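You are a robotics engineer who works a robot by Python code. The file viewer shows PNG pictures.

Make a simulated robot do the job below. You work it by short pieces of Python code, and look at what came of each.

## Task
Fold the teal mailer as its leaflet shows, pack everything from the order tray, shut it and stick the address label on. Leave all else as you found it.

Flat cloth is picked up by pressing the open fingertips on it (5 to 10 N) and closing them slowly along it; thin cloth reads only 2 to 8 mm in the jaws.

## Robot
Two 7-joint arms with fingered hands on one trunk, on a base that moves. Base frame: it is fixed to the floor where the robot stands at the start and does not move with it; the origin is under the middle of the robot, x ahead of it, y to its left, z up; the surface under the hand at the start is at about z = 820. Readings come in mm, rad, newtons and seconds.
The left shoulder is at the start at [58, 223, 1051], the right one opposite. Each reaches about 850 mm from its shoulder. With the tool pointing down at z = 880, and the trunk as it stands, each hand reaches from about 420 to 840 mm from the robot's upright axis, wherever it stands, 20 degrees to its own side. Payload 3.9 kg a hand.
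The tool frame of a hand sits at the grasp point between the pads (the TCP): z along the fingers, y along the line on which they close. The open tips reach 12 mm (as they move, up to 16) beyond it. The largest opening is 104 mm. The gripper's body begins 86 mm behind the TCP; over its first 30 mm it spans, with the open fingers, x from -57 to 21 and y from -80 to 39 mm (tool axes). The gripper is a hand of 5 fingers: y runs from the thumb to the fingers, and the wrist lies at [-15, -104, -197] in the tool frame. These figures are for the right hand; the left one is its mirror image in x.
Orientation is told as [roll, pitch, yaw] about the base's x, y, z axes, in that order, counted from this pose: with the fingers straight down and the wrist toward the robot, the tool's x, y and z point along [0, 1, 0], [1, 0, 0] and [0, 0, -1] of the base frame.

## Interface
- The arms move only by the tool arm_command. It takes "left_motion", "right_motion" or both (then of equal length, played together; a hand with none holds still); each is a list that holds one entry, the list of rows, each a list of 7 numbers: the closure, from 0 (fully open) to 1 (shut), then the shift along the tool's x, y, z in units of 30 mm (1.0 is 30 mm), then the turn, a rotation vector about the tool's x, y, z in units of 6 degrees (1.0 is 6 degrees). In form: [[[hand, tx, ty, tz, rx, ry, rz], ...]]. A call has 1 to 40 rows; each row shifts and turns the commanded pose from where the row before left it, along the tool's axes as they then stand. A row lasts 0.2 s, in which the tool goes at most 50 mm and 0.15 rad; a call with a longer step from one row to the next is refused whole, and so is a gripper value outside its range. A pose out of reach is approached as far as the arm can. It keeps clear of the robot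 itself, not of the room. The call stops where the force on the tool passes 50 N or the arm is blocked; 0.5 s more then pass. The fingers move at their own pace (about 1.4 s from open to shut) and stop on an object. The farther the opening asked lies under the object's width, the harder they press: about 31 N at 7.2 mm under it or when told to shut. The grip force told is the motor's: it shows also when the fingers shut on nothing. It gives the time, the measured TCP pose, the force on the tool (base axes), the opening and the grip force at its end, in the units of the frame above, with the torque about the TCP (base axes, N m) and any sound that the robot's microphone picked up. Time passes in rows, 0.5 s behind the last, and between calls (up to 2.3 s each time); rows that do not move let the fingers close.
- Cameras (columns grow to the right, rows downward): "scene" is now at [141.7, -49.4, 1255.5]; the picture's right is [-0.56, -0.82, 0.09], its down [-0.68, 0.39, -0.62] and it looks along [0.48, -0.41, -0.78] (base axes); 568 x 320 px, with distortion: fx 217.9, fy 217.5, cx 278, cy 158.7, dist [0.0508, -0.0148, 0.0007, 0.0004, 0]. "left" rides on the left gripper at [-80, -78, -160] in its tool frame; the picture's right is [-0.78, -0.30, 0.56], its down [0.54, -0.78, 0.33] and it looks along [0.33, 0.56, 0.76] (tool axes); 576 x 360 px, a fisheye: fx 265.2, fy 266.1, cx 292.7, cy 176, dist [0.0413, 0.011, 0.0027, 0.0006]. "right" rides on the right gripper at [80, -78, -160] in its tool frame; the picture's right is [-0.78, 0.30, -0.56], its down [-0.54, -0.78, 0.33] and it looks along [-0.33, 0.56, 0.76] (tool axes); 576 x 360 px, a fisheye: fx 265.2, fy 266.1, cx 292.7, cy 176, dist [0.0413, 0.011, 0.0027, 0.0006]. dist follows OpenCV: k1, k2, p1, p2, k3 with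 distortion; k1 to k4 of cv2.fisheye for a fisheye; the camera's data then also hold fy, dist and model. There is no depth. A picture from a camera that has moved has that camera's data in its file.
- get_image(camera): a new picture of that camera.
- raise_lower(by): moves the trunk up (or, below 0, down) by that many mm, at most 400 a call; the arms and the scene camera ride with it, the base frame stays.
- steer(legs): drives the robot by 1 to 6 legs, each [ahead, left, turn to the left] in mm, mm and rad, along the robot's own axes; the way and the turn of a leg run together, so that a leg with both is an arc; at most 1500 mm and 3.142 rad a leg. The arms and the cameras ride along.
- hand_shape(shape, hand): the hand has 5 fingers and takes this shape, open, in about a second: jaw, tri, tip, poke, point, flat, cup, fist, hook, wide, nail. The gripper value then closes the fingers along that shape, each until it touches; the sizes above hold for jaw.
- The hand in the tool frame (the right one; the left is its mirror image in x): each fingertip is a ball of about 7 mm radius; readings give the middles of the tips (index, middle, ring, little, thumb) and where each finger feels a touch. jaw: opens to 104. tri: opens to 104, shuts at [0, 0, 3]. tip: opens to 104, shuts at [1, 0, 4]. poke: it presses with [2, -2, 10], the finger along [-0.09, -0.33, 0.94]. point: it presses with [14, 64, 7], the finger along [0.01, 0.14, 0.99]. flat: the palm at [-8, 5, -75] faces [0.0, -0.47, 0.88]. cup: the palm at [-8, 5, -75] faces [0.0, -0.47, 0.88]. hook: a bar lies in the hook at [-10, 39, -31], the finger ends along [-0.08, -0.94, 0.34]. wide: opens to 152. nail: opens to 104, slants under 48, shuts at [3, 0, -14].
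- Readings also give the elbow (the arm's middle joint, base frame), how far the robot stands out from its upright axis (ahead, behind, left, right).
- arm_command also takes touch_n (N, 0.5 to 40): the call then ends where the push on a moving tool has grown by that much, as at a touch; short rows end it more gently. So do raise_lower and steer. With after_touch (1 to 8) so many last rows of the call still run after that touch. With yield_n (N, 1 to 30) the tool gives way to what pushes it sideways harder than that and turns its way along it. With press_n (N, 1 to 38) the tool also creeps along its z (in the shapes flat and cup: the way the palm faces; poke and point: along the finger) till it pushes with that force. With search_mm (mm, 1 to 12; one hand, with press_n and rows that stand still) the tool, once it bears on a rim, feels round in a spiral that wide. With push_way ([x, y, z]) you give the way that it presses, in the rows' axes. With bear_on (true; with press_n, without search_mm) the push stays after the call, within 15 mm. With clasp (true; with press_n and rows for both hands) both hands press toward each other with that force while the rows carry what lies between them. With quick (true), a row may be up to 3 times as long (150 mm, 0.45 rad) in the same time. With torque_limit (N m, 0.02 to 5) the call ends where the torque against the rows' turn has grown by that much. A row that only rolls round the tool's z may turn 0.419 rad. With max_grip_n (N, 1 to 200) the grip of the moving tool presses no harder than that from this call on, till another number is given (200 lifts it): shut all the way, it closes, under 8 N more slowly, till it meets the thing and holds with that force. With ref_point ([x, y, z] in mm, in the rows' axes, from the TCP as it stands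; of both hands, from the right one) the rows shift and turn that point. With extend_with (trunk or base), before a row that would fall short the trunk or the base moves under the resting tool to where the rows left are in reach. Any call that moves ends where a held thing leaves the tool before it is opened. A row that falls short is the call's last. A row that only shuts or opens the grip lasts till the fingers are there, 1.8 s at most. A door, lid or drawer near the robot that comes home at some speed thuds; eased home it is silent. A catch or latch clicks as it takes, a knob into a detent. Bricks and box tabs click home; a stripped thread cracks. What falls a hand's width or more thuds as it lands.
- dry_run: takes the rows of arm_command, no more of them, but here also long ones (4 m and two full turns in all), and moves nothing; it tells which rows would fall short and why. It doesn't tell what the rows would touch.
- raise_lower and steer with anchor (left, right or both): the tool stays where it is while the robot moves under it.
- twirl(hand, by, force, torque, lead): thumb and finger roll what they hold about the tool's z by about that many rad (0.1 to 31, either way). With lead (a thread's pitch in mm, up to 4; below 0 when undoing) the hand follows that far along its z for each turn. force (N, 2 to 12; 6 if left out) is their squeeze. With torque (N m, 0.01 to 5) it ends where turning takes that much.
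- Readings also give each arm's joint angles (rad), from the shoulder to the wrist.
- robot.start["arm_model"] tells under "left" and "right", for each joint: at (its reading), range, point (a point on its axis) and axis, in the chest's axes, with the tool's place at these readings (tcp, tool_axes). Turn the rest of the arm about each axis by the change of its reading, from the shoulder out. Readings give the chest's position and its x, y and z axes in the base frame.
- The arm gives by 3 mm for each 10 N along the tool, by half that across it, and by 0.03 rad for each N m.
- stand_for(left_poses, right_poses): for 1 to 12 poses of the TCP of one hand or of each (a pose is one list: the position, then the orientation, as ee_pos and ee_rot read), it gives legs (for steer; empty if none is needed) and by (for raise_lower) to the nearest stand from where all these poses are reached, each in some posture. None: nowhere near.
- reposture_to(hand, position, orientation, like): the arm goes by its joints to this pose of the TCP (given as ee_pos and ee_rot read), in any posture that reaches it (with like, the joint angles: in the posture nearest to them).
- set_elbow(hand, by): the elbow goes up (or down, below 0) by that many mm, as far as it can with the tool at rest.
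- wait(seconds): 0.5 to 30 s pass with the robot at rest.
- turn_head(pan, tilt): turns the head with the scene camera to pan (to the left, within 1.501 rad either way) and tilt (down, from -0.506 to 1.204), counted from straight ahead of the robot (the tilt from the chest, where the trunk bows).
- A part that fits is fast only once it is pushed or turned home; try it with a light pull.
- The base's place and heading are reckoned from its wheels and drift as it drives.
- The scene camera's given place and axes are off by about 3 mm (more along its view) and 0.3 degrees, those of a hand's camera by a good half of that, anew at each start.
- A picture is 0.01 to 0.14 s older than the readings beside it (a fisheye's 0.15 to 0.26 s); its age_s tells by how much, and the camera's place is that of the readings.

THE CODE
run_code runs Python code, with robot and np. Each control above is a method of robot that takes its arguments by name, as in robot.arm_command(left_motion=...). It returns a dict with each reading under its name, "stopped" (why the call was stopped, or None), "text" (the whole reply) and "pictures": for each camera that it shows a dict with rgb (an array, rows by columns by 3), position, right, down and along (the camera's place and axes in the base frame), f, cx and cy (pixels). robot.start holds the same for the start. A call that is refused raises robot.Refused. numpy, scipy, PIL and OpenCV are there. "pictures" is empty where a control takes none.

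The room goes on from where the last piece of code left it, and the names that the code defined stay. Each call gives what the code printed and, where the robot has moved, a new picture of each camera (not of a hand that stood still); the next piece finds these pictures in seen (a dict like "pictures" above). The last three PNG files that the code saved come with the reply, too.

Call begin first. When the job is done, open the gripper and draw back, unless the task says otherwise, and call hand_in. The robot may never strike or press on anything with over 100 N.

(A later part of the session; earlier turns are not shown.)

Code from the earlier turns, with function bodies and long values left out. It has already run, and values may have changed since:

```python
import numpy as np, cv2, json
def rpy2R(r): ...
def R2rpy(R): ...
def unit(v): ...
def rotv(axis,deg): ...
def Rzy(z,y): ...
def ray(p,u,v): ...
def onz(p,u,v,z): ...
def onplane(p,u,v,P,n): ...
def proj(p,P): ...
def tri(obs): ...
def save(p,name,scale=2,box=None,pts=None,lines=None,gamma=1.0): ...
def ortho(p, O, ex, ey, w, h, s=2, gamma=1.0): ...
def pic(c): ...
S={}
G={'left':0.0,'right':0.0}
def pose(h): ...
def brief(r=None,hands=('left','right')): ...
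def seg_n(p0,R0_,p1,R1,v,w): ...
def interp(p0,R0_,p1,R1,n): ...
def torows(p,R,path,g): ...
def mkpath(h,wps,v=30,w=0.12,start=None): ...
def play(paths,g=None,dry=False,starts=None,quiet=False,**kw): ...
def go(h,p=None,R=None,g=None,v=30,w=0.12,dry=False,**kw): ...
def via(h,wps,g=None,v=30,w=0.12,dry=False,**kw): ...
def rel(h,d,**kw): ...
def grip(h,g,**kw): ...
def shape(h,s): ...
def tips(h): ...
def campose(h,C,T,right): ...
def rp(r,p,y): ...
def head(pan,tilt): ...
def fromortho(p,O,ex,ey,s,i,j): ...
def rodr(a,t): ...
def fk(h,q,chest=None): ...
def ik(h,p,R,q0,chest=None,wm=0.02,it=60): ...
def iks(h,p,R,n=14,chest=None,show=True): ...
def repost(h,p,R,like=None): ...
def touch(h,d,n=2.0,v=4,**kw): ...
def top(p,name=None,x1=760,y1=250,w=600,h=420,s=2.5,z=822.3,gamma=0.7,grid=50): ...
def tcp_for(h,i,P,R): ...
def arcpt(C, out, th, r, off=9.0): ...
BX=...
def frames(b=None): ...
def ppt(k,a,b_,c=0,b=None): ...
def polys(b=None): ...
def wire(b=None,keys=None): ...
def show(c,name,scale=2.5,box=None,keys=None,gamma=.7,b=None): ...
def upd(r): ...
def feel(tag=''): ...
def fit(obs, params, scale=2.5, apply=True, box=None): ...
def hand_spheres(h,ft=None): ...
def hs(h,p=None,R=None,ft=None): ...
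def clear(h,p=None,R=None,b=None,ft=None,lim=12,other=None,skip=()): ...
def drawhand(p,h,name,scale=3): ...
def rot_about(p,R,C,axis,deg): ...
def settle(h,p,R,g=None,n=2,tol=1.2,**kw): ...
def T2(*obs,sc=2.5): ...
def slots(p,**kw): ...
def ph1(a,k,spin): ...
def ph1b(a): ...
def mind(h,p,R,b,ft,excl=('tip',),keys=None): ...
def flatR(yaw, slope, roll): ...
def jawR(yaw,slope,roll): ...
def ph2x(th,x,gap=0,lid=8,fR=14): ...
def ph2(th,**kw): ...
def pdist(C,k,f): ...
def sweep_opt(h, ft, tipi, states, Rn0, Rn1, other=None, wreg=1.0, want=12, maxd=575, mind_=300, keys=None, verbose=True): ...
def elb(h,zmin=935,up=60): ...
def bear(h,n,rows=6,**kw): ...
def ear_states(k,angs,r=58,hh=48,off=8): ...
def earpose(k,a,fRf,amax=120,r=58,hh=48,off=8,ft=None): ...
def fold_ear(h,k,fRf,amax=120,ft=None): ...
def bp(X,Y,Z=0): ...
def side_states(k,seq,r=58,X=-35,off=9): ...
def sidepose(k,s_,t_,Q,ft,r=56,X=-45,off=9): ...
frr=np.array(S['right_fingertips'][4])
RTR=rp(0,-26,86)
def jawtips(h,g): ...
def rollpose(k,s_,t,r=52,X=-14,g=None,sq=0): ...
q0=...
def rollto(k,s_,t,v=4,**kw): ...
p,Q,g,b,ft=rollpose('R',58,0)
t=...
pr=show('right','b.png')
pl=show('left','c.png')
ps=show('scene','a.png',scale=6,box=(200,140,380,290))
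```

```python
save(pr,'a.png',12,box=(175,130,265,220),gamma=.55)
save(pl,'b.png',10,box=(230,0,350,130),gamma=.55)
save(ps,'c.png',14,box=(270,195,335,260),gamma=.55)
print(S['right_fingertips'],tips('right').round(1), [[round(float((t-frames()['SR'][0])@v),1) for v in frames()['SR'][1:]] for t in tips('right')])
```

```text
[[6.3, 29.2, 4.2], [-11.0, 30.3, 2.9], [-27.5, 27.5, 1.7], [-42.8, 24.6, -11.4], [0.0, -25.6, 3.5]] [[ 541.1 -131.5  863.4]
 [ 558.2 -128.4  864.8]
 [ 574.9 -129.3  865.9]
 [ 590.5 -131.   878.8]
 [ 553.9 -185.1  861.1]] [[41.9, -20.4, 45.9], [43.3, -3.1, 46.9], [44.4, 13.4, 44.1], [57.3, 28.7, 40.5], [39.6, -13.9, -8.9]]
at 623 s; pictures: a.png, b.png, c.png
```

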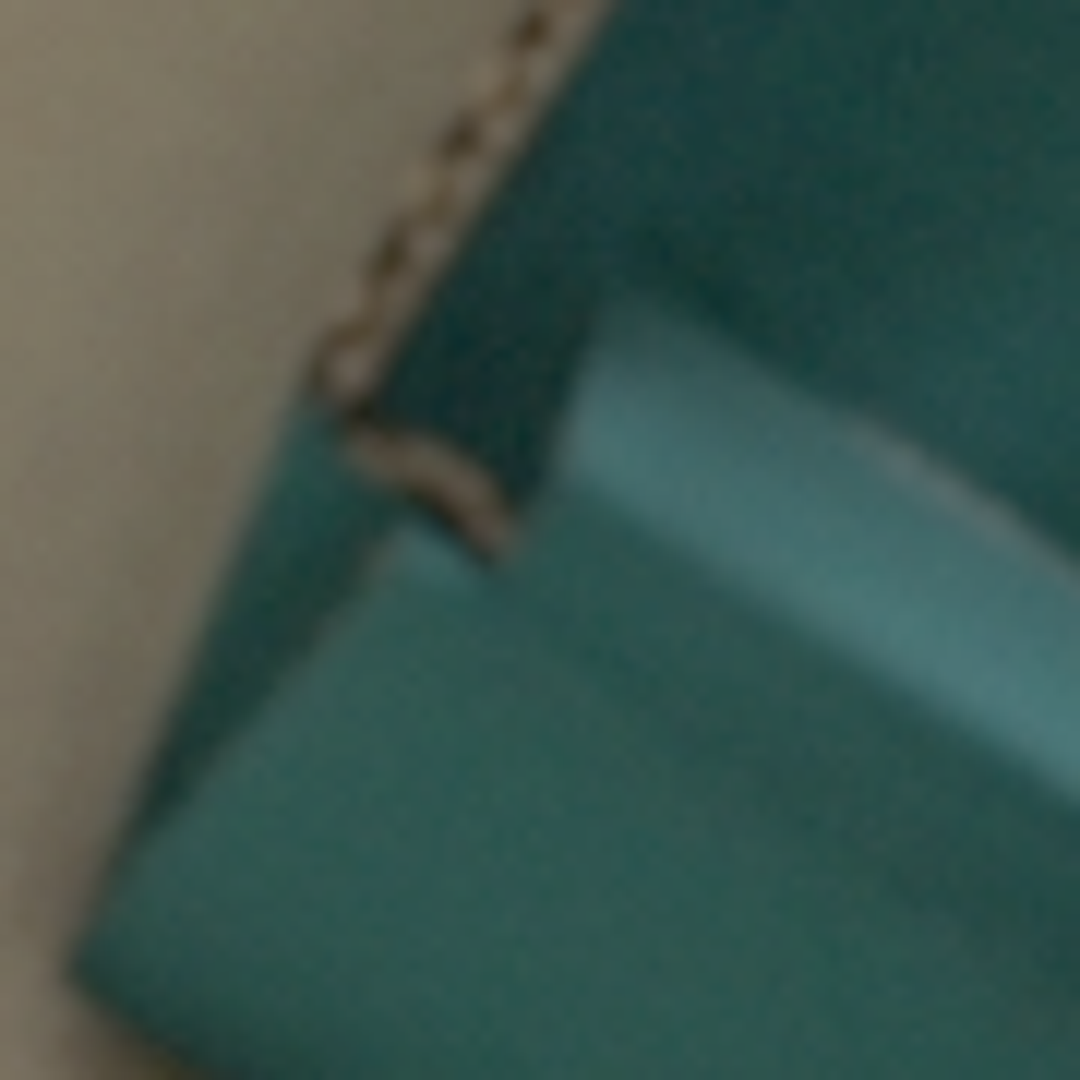

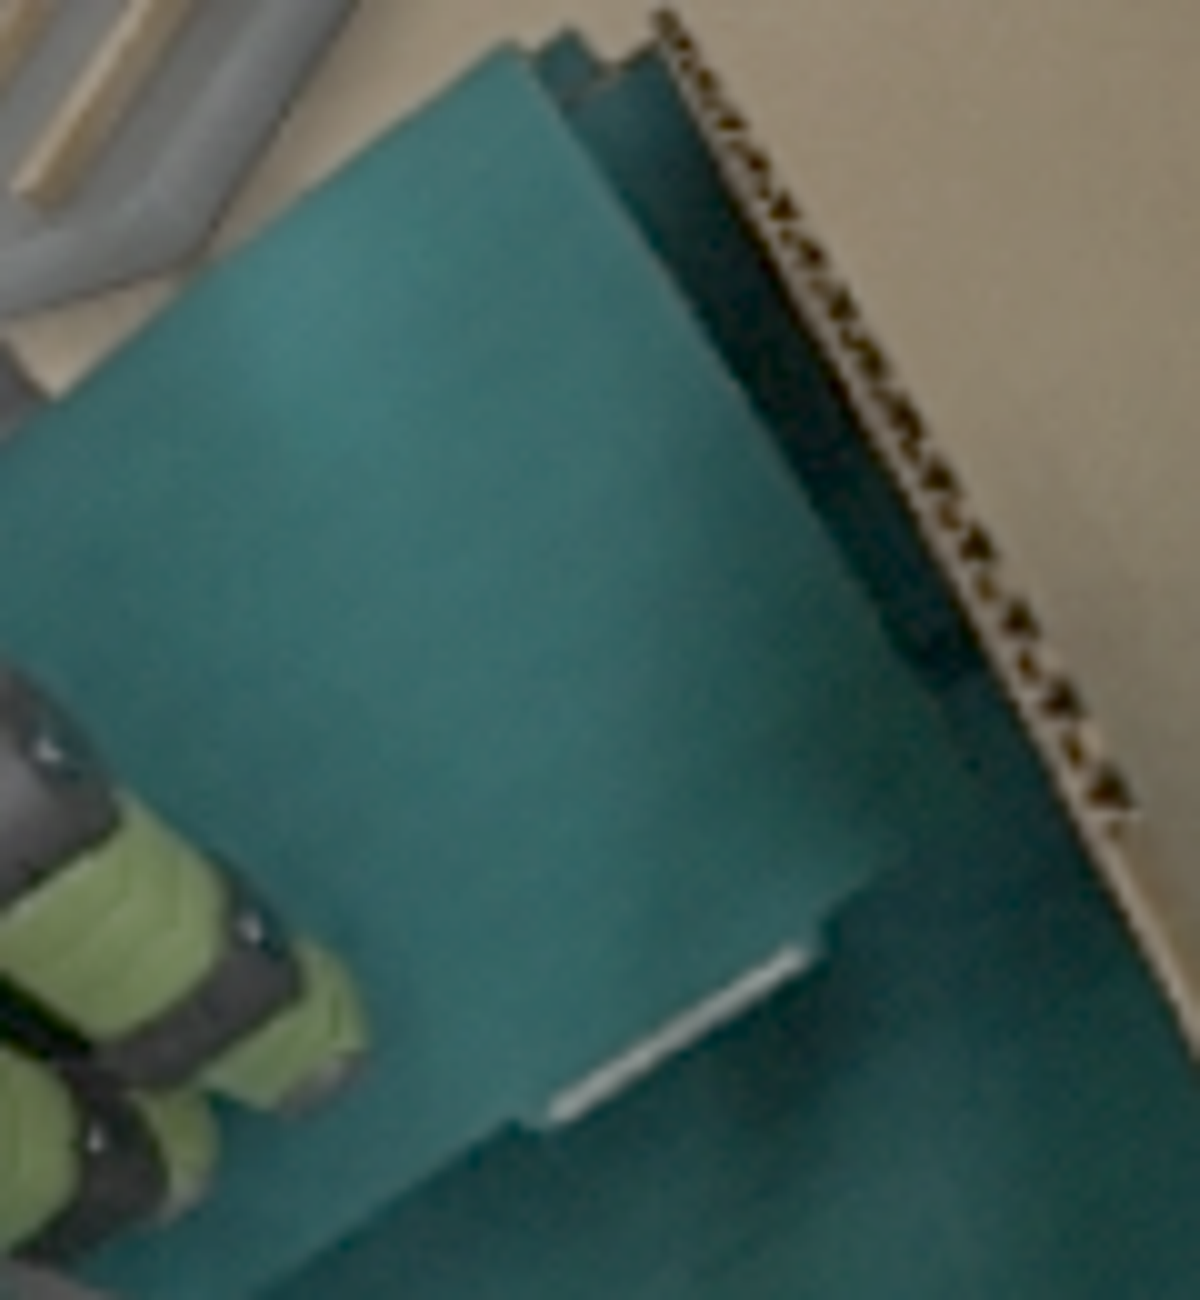

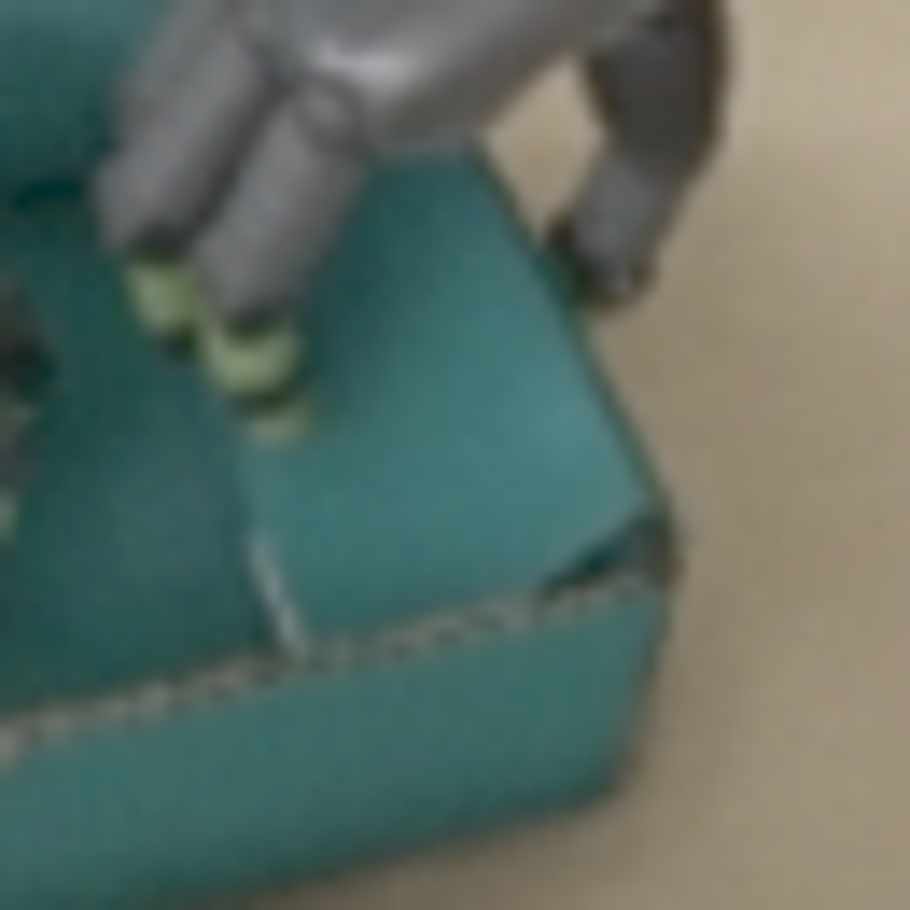

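```python
def fingerloc(k):
    h='right' if k=='R' else 'left'; b=dict(BX); b['S'+k]=90; o,u,w,n=frames(b)['S'+k]
    return [(round(float((t-o)@n),1),round(float((t-o)@u),1)) for t in tips(h)[[0,1,4]]]
for s_,t in [(90,158),(90,166)]:
    r=rollto('R',s_,t,v=2,r=48,max_grip_n=20); print('    grip',S['right_grasp_force'],fingerloc('R'))
    if r['stopped'] or abs(S['right_mean force'][2])>20: break
pl=pic('left'); save(pl,'b.png',7,box=(140,0,350,150),gamma=.55)
save(pic('right'),'a.png',8,box=(165,120,305,250),gamma=.55)
```

```text
90 158 g0.71 w41 L [0.84, -1.84, 18.37] [0, 1, 4] R [-0.56, 3.34, 3.57] [0, 1, 2, 4]
    stopped in row 4 (right hand): the held thing left the tool; the commanded pose is now the measured one
    grip 5.2 [(45.5, 39.7), (47.6, 40.1), (-6.7, 38.2)]
at 625 s; pictures: scene, b.png, a.png
```

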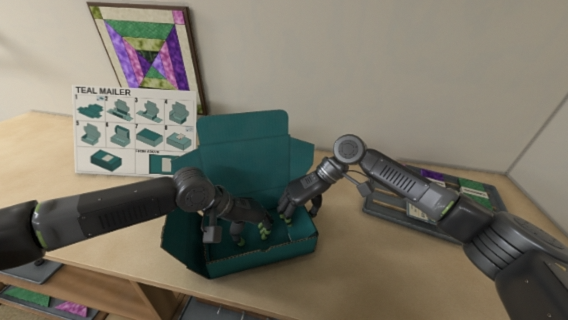

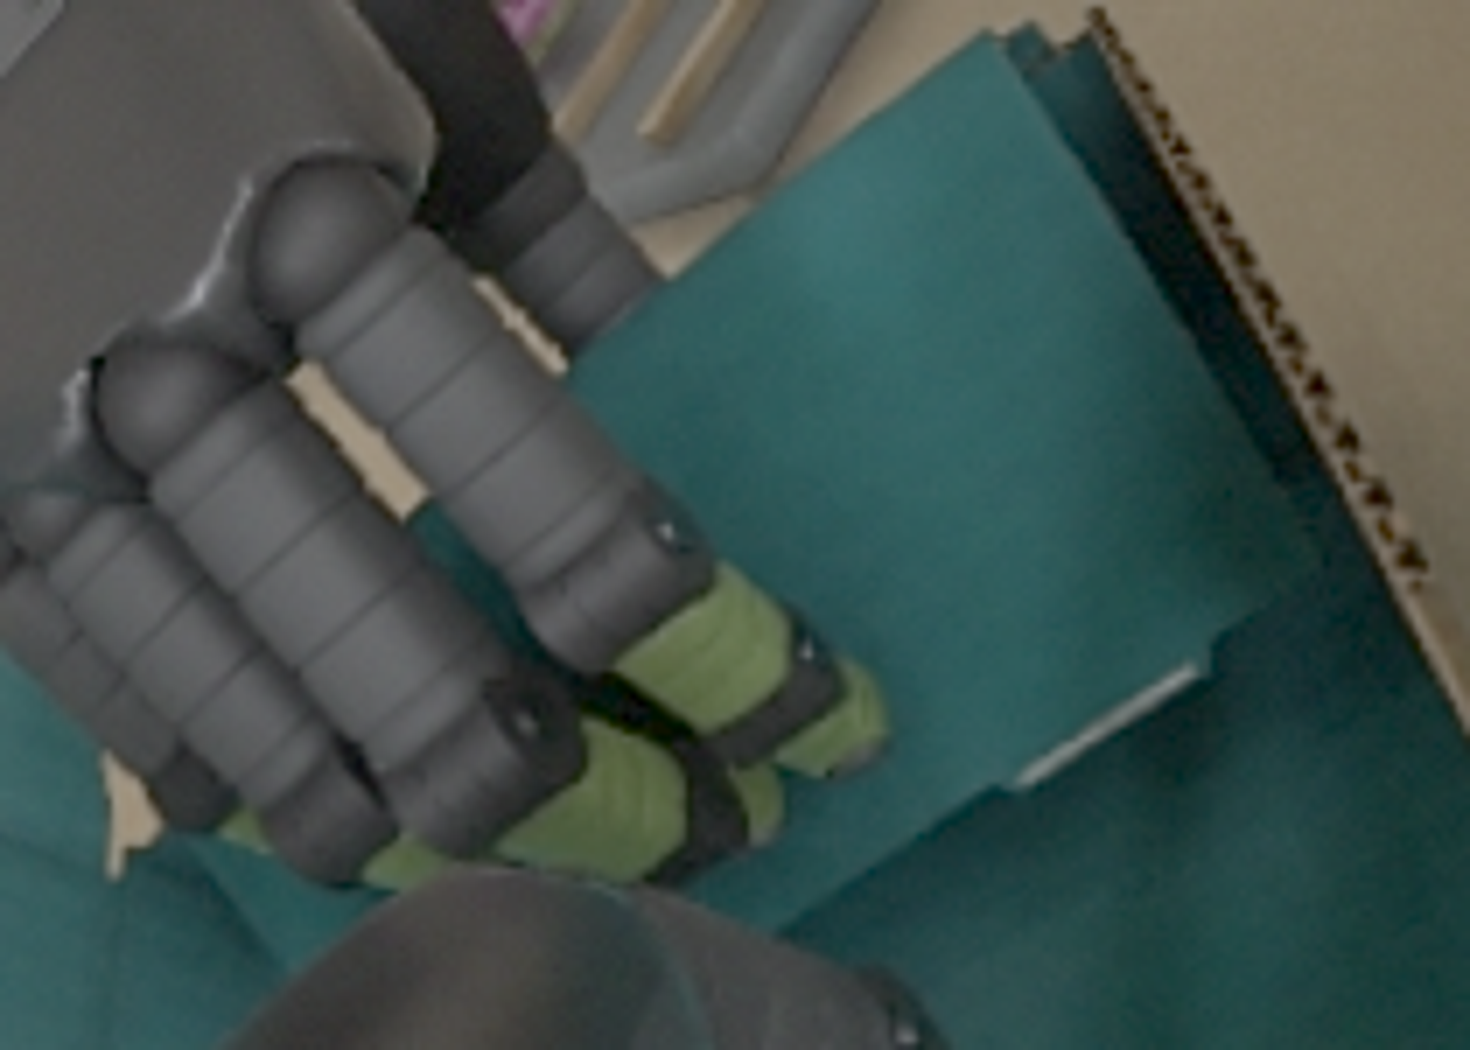

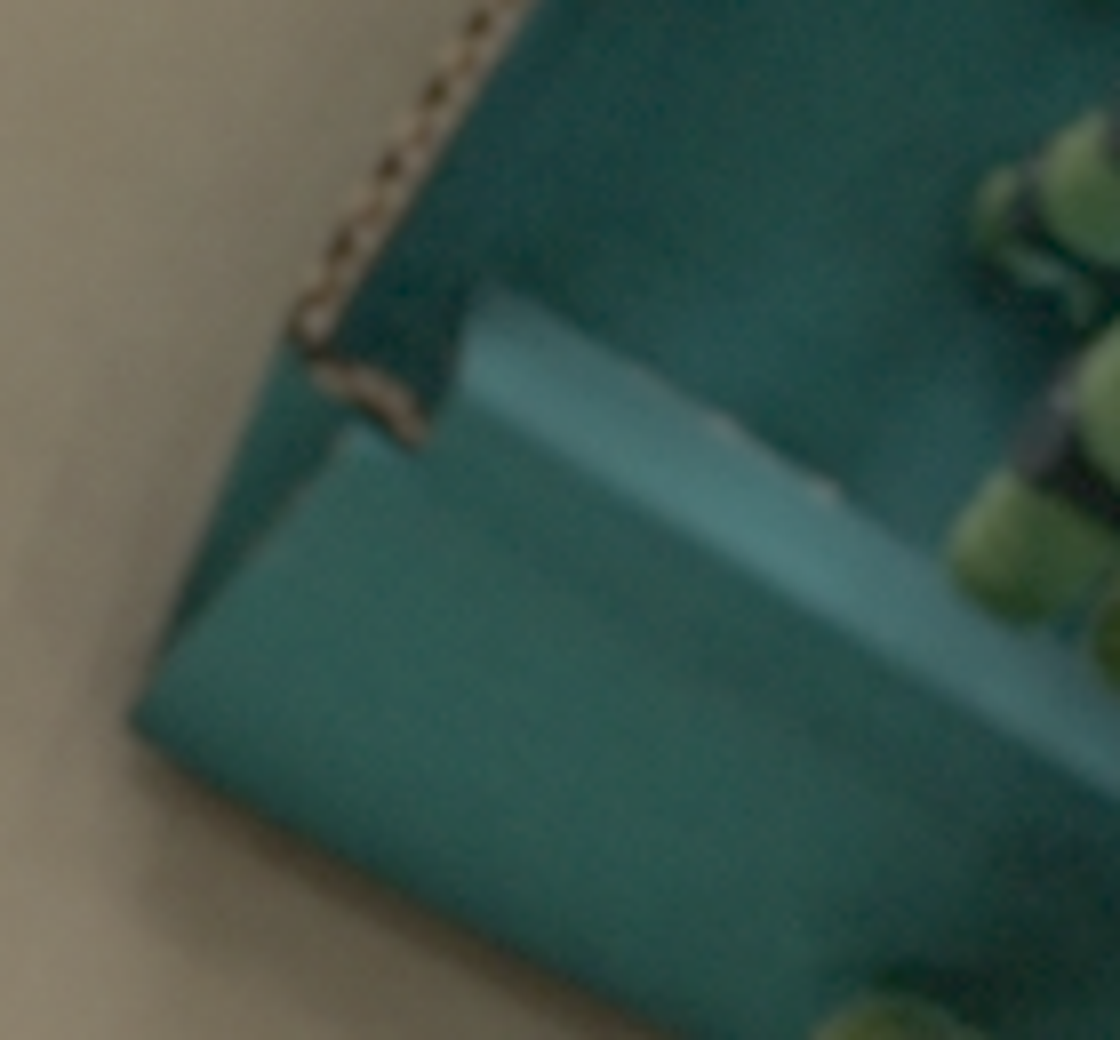

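```python
def pinch_step(k,g,dy,dz,mg=20,rows=4):
    h='right' if k=='R' else 'left'; o,u,w,n=frames(dict(BX,**{'S'+k:90}))['S'+k]
    p,R=pose(h); pa=interp(p,R,p-n*dy+[0,0,dz],R,rows); pa+=pa[-1:]*2
    r=play({h:pa},g={h:g},quiet=True,max_grip_n=mg); feel('g%.2f w%.1f grip %.1f'%(g,S[h+'_width'],S[h+'_grasp_force'])); print('    ',fingerloc(k))
    for l in r['text'].split('\n'):
        if any(x in l.lower() for x in('sound','click','stop','heard','squeeze')): print('   ',l)
    return r
pinch_step('R',0.72,3,-2)
```

```text
g0.72 w39.5 grip 5.0 L [0.32, -1.76, 18.68] [0, 1, 4] R [-0.23, 3.16, 0.99] [0, 1, 4]
     [(43.0, 40.3), (43.7, 40.3), (-6.8, 38.7)]
    stopped in row 6 (right hand): the held thing left the tool; the commanded pose is now the measured one
at 627 s; pictures: scene
```

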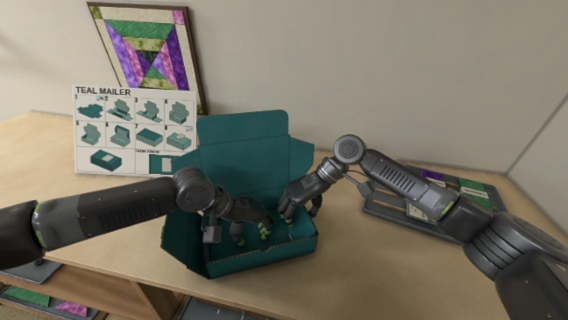

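```python
r=grip('right',1.0,max_grip_n=15); feel(); print(fingerloc('R'))
```

```text
| left_mean force: [-0.17, -1.74, 18.67]
  | left_still pressing with: 18
  | left_touch: [[-9.3, 32.8, 10.6], [6.5, 32.0, 10.7], -, -, [-3.7, -29.4, 10.9]]
  | right_mean force: [-0.09, 3.12, 1.01]
  | right_touch: [[6.1, 21.4, 6.7], [-11.6, 23.1, 8.4], -, -, [0.6, -16.3, 2.4]]
  | right joints allow a turn about the tool's z of: [3.665, -2.094]
right [552.0, -159.3, 863.9] rpy [-0.2, -3.2, 96.7] F [0.2, 2.3, 1.4] w 38.0 g 4.5
 L [-0.18, -1.51, 18.26] [0, 1, 4] R [-0.27, 3.16, 1.02] [0, 1, 4]
[(43.0, 40.2), (43.7, 40.2), (-6.8, 38.6)]
at 628 s; pictures: scene
```

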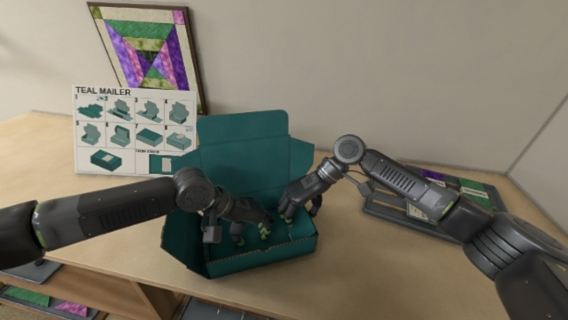

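```python
r=grip('right',0.5,quiet=True); feel(); print(S['right_width'],fingerloc('R'))
r=grip('right',1.0,max_grip_n=22); feel(); print(fingerloc('R'))
```

```text
L [0.05, -2.08, 18.57] [0, 1, 4] R [0.03, 1.0, 0.66] [1]
53.6 [(49.6, 40.6), (48.7, 40.9), (-18.6, 36.9)]
  | left_mean force: [0.14, -1.39, 18.72]
  | left_still pressing with: 18
  | left_touch: [[-9.6, 32.5, 11.3], [5.9, 30.9, 11.0], -, -, [-4.5, -30.9, 11.2]]
  | right_mean force: [-0.2, 0.11, 0.6]
  | right_touch: [[6.3, 22.3, 6.1], [-11.1, 22.8, 6.5], -, -, [-0.1, -11.1, 2.2]]
  | right joints allow a turn about the tool's z of: [3.665, -2.094]
right [553.6, -164.0, 863.0] rpy [-0.2, -2.8, 96.5] F [0.6, -6.2, 0.6] w 34.8 g 21.7
 L [0.01, 0.63, 17.94] [0, 1, 4] R [0.84, -4.13, 0.12] [0, 1, 2, 4]
[(37.9, 39.5), (39.2, 40.2), (0.0, 39.4)]
at 632 s; pictures: scene, right
```

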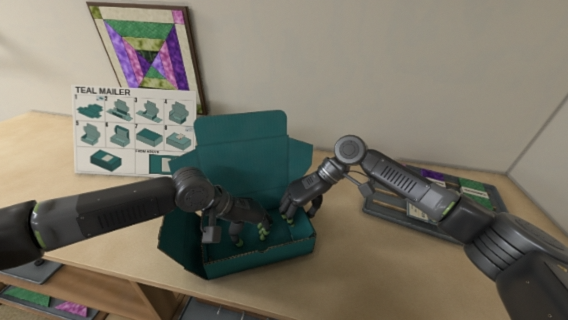

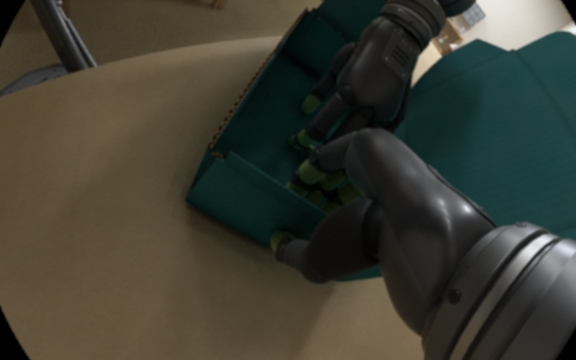

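```python
import inspect
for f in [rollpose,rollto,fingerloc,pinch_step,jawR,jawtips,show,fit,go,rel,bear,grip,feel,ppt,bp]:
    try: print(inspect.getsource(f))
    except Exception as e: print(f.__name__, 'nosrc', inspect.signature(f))
print(BX)
for c in ['scene','left','right']:
    p=pic(c); save(p,'c_'+c+'.png',2.5)
```

```text
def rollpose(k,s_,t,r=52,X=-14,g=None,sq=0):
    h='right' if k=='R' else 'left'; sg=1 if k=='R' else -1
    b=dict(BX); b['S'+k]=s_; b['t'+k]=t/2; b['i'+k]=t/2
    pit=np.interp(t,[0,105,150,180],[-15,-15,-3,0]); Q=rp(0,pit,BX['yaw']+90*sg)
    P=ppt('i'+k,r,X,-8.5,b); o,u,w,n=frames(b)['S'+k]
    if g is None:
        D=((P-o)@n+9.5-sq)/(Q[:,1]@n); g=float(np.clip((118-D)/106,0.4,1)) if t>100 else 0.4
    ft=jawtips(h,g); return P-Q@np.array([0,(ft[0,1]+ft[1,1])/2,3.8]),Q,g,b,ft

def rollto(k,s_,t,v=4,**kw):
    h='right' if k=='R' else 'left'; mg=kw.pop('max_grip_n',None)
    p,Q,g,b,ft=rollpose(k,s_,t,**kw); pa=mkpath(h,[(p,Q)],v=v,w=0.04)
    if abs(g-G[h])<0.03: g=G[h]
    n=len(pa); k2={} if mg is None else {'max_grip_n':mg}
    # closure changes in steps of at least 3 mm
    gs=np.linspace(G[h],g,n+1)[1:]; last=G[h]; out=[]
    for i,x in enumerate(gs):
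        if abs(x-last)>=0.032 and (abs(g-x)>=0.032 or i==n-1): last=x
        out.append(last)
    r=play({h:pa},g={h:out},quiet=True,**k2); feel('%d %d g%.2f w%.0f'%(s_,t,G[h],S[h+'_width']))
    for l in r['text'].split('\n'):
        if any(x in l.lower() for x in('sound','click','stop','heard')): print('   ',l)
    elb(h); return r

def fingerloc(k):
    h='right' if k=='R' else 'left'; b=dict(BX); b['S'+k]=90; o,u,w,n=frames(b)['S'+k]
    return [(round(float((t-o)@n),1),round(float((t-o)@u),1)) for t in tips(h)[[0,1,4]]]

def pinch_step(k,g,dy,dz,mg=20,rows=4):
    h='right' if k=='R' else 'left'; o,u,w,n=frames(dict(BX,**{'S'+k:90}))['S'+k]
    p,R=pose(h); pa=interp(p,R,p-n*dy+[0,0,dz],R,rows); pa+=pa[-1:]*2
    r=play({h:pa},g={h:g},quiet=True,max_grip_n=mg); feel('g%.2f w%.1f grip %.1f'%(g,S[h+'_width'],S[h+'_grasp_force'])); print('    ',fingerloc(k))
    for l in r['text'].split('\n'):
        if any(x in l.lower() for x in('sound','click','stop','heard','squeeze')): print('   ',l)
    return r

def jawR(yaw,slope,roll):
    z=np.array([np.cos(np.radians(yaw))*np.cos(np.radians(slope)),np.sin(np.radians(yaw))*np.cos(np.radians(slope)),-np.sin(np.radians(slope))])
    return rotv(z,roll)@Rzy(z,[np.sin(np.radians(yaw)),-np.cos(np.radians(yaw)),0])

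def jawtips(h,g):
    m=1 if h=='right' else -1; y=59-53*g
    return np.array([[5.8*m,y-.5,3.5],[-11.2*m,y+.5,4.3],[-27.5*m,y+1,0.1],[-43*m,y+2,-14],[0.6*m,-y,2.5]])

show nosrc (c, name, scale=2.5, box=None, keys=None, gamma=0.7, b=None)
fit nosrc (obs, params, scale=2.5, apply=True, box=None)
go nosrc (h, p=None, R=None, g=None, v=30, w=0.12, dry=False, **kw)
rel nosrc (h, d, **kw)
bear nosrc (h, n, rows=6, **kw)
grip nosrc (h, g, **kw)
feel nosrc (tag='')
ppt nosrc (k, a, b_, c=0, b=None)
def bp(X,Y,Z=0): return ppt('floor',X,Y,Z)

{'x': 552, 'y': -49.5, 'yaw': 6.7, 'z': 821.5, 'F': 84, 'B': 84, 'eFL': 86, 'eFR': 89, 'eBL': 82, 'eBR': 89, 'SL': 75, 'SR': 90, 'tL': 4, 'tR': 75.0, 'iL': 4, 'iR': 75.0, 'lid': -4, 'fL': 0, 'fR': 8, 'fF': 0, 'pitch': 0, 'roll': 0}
at 632 s; pictures: c_scene.png, c_left.png, c_right.png
```

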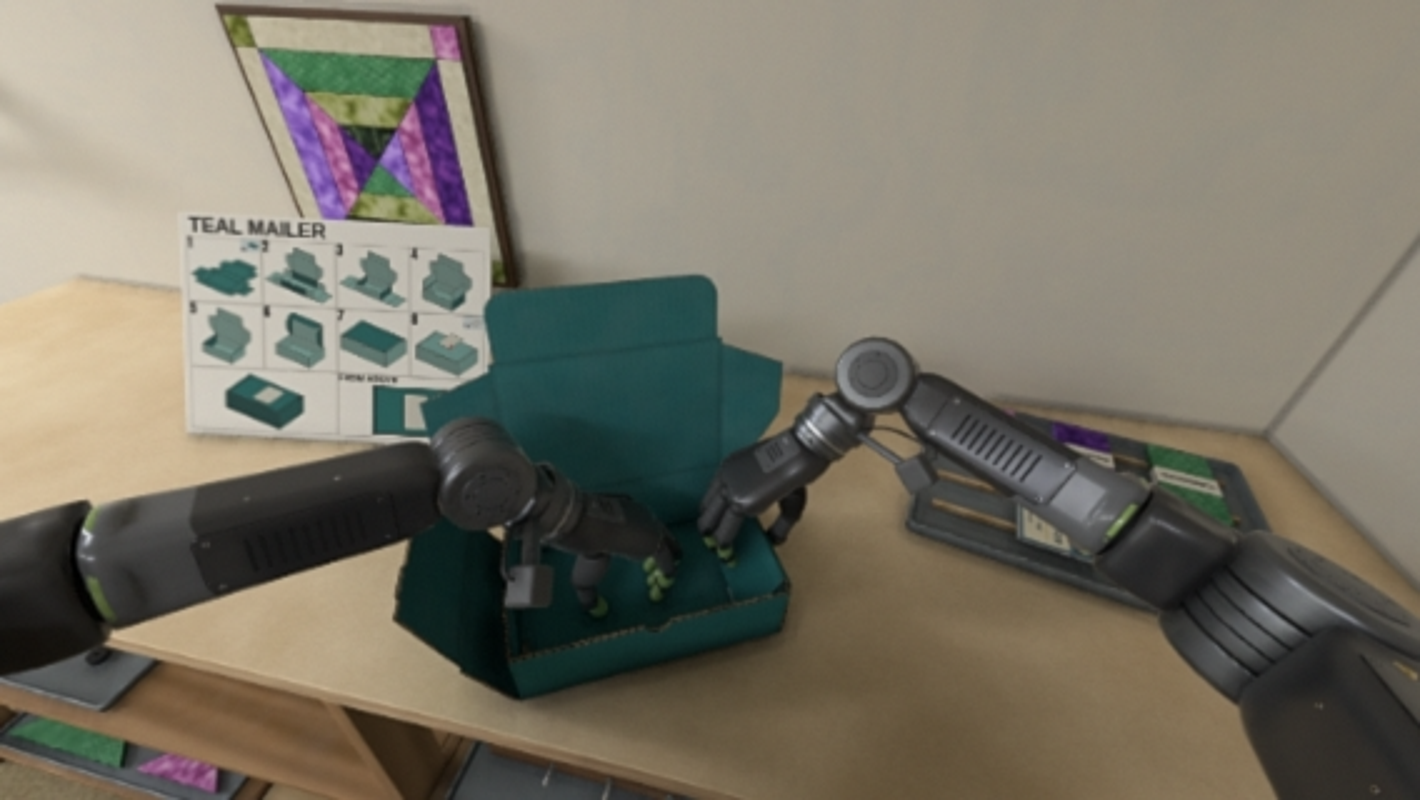

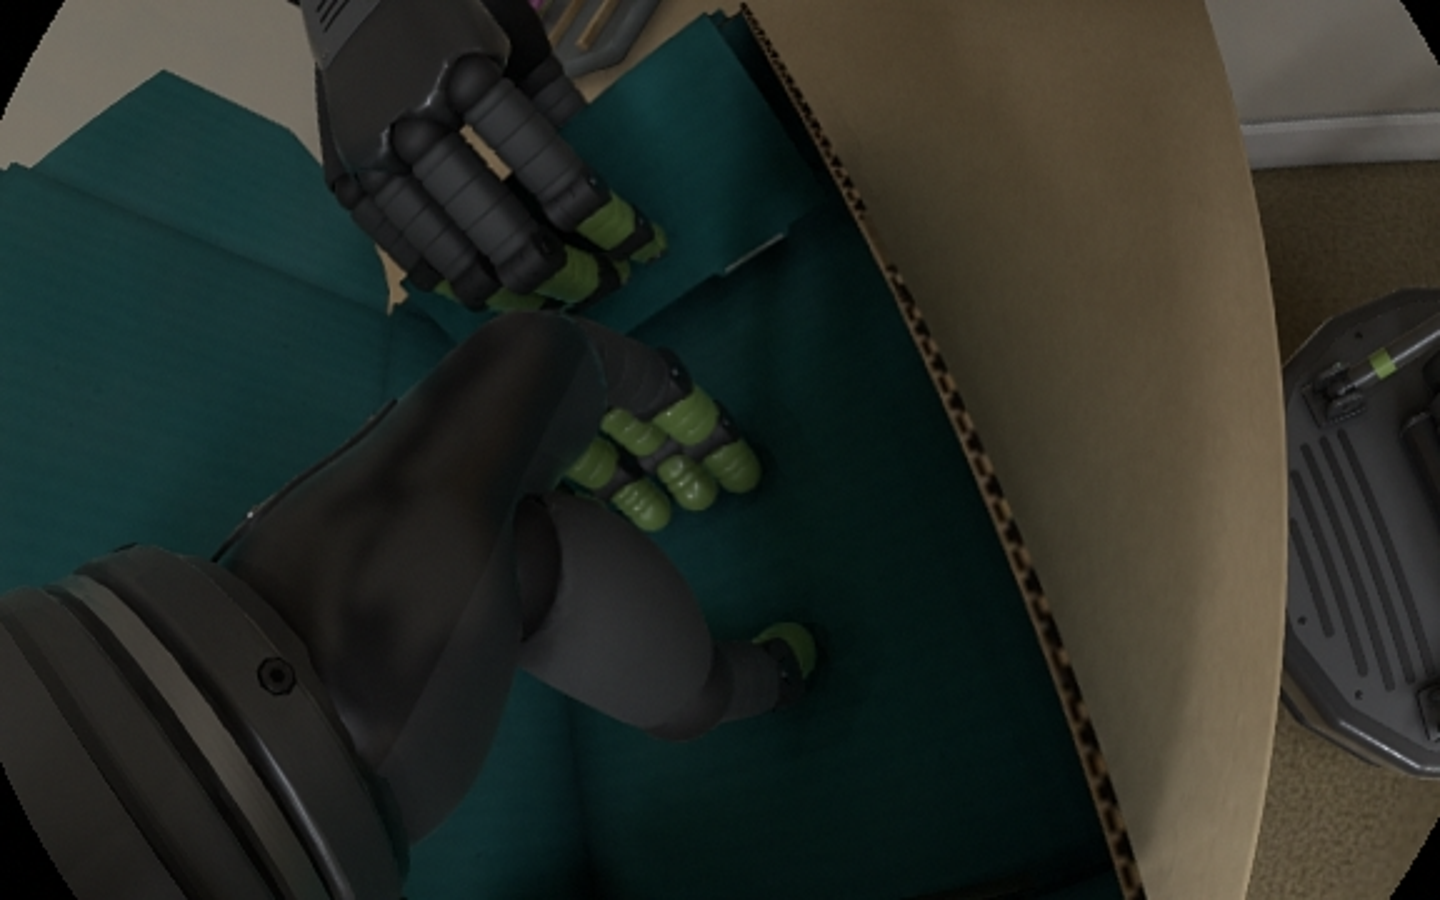

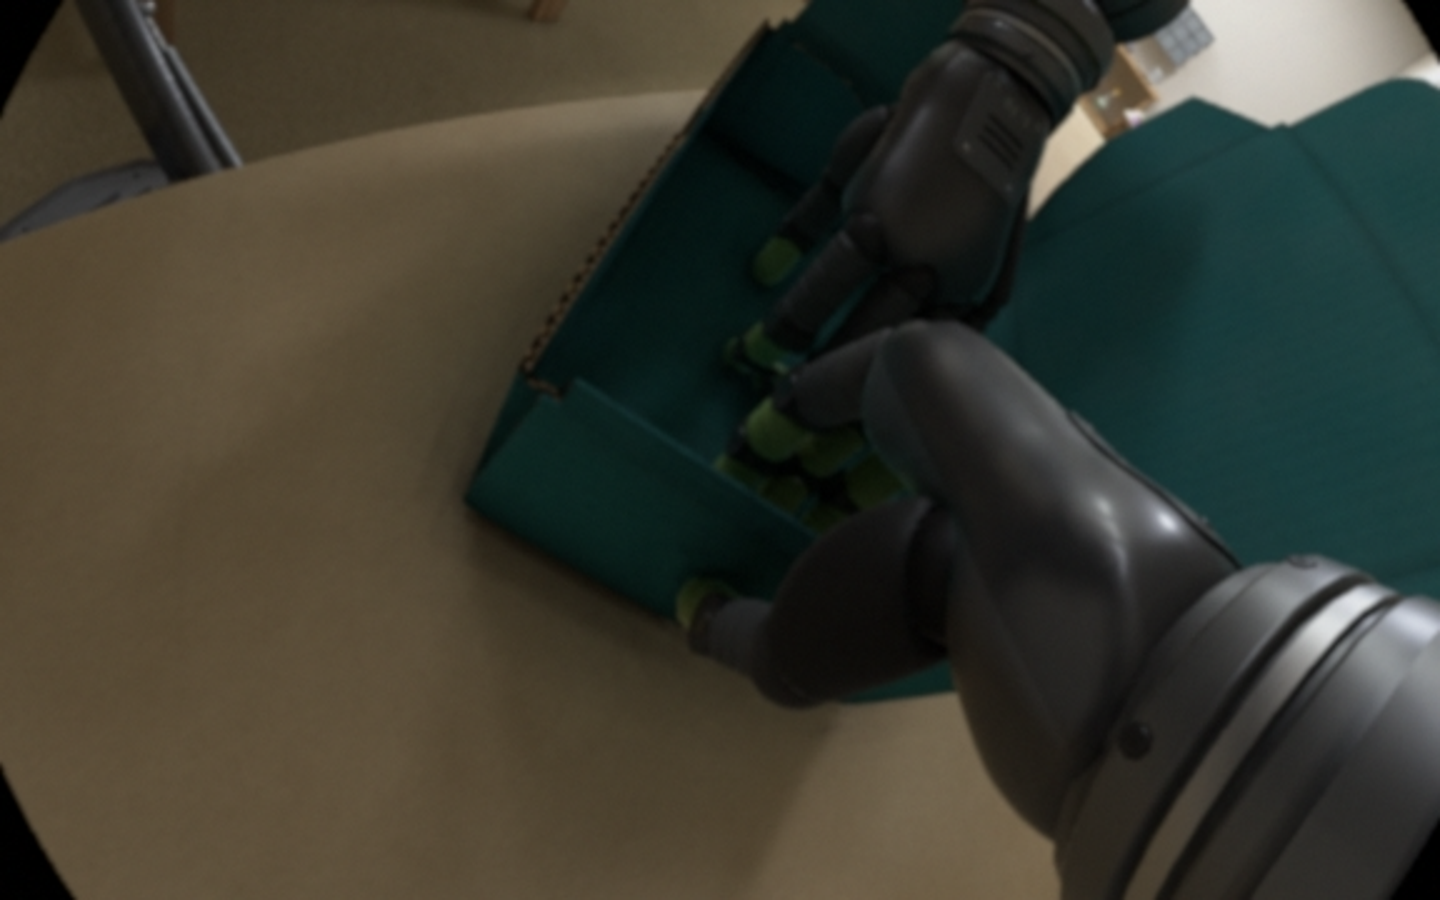

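```python
import subprocess
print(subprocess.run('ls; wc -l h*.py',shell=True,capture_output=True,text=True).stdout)
import glob
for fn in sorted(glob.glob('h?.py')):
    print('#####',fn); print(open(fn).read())
show('scene','o_s.png',5,box=(130,90,340,300))
show('left','o_l.png',2.5)
show('right','o_r.png',2.5)
```

```text
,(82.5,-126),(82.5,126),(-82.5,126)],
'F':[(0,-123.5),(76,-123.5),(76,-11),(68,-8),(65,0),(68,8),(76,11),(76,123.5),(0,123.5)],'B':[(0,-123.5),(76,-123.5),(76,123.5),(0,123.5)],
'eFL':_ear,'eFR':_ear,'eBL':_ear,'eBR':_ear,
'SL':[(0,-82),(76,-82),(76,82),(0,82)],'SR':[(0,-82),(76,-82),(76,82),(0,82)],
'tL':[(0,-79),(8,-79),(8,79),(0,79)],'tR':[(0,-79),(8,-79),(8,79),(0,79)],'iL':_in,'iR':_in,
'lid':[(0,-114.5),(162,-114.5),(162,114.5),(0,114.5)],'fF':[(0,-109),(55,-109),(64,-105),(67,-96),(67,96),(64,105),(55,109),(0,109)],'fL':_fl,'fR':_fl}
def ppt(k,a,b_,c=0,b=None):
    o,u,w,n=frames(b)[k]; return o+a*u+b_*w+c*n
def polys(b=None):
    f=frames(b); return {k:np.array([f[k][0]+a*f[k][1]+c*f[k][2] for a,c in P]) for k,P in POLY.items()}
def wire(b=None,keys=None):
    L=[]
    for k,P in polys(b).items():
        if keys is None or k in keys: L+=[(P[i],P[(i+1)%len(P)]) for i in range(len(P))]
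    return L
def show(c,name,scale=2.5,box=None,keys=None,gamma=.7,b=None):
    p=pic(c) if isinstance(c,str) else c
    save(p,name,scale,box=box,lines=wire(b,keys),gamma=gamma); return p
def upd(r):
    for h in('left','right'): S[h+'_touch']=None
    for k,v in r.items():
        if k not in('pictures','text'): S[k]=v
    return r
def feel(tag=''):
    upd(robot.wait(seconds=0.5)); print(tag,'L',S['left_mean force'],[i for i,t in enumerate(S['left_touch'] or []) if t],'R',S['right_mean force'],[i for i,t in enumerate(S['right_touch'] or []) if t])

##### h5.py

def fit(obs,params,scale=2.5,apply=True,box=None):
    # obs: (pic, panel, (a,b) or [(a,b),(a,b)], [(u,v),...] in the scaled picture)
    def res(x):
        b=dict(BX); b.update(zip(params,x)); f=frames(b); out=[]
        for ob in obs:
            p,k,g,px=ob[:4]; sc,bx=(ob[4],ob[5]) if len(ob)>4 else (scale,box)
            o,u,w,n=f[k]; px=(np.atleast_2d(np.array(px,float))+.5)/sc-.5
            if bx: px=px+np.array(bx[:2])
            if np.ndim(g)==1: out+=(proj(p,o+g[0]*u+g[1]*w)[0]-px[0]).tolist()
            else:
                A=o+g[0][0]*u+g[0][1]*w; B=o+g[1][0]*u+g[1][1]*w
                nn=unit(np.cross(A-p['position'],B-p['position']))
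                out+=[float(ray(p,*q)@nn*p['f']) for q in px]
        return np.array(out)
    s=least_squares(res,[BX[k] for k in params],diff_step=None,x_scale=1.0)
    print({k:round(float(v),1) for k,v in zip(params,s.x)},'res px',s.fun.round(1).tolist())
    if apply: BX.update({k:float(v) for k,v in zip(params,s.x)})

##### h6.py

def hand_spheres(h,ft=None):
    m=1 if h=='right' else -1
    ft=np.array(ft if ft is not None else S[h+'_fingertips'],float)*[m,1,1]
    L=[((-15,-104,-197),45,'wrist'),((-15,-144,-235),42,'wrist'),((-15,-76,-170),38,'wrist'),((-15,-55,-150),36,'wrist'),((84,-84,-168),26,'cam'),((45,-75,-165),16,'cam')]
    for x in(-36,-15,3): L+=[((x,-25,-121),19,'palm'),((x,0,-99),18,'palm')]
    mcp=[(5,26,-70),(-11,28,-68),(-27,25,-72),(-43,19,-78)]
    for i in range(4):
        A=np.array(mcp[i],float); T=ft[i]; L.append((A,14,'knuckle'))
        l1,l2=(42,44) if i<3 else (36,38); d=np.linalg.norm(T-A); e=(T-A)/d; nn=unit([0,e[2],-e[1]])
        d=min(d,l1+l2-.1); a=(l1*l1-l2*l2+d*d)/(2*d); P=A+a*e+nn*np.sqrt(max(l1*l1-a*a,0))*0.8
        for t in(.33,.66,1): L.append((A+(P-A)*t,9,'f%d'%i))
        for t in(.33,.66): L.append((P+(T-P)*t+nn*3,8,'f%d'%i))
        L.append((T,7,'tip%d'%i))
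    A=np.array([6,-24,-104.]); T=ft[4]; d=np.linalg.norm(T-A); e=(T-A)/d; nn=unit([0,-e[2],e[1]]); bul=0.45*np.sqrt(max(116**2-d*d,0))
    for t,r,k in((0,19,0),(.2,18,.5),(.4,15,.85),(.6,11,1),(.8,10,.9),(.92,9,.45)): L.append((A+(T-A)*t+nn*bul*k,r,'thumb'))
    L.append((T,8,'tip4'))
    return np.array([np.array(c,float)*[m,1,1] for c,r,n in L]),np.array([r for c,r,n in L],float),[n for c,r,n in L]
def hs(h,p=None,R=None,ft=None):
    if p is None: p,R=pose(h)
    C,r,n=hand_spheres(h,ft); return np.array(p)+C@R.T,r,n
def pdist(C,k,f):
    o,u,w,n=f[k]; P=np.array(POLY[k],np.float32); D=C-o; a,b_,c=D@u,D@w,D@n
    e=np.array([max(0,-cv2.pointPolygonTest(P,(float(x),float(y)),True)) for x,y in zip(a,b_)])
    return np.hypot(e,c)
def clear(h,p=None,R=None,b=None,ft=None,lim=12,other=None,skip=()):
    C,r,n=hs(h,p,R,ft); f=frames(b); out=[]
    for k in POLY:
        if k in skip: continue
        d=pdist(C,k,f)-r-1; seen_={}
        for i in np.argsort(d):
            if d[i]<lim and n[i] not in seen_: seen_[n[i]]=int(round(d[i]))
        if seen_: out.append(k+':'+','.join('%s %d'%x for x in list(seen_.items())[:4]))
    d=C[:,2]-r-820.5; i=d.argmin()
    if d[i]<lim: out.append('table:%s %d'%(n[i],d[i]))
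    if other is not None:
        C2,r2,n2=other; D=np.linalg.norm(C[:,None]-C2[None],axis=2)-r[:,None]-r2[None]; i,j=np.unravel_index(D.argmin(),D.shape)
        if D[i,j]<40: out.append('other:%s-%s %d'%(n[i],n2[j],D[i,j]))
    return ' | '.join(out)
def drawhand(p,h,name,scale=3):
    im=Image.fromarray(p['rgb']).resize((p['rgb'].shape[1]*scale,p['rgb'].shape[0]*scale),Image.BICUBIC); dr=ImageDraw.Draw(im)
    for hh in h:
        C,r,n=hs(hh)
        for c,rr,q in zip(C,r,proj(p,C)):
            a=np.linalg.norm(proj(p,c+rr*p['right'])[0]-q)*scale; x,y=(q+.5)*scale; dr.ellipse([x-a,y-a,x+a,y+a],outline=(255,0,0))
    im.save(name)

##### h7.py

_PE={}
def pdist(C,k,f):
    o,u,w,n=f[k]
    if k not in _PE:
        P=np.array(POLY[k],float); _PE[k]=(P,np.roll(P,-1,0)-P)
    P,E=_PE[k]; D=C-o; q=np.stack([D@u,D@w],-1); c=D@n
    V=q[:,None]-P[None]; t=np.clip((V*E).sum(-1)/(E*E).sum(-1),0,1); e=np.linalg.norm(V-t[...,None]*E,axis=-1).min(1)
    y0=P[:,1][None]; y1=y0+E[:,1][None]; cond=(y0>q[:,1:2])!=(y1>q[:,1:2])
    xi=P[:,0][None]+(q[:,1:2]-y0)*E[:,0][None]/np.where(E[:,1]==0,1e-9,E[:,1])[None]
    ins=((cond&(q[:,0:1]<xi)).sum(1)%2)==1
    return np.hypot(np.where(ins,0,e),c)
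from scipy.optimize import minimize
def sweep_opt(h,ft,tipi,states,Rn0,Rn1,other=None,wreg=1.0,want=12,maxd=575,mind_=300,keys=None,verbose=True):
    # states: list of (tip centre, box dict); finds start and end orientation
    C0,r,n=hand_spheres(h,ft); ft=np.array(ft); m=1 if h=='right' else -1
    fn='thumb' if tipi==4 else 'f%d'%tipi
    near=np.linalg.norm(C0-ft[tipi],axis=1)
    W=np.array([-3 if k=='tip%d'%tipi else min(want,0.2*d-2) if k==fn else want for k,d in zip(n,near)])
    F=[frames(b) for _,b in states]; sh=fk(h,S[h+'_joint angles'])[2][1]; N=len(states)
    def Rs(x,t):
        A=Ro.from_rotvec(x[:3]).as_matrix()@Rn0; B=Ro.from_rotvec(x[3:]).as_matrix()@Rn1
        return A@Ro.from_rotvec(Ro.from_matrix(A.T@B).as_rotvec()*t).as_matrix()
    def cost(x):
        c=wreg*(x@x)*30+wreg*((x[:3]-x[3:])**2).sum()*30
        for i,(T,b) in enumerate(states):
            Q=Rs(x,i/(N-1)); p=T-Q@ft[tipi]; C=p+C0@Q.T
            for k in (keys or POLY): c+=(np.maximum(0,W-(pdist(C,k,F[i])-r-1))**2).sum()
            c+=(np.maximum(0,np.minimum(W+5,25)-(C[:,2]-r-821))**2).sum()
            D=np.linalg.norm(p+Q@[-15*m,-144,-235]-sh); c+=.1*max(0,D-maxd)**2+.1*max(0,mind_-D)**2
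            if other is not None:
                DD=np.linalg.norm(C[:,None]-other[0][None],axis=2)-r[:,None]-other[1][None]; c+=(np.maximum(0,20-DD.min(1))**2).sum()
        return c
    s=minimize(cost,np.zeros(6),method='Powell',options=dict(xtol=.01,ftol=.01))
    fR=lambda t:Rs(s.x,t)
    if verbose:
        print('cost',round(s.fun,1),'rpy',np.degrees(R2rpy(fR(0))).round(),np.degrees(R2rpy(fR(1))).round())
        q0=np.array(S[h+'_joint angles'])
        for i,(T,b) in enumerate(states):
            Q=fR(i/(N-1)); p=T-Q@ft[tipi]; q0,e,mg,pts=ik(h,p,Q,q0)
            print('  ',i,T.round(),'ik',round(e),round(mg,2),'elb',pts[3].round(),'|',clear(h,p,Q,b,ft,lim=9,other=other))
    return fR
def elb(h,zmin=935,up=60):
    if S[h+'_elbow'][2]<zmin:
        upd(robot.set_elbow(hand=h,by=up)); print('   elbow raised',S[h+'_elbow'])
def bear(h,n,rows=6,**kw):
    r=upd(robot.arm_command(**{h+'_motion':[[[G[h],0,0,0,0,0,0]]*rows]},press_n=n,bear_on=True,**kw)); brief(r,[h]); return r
at 632 s; pictures: o_s.png, o_l.png, o_r.png
```

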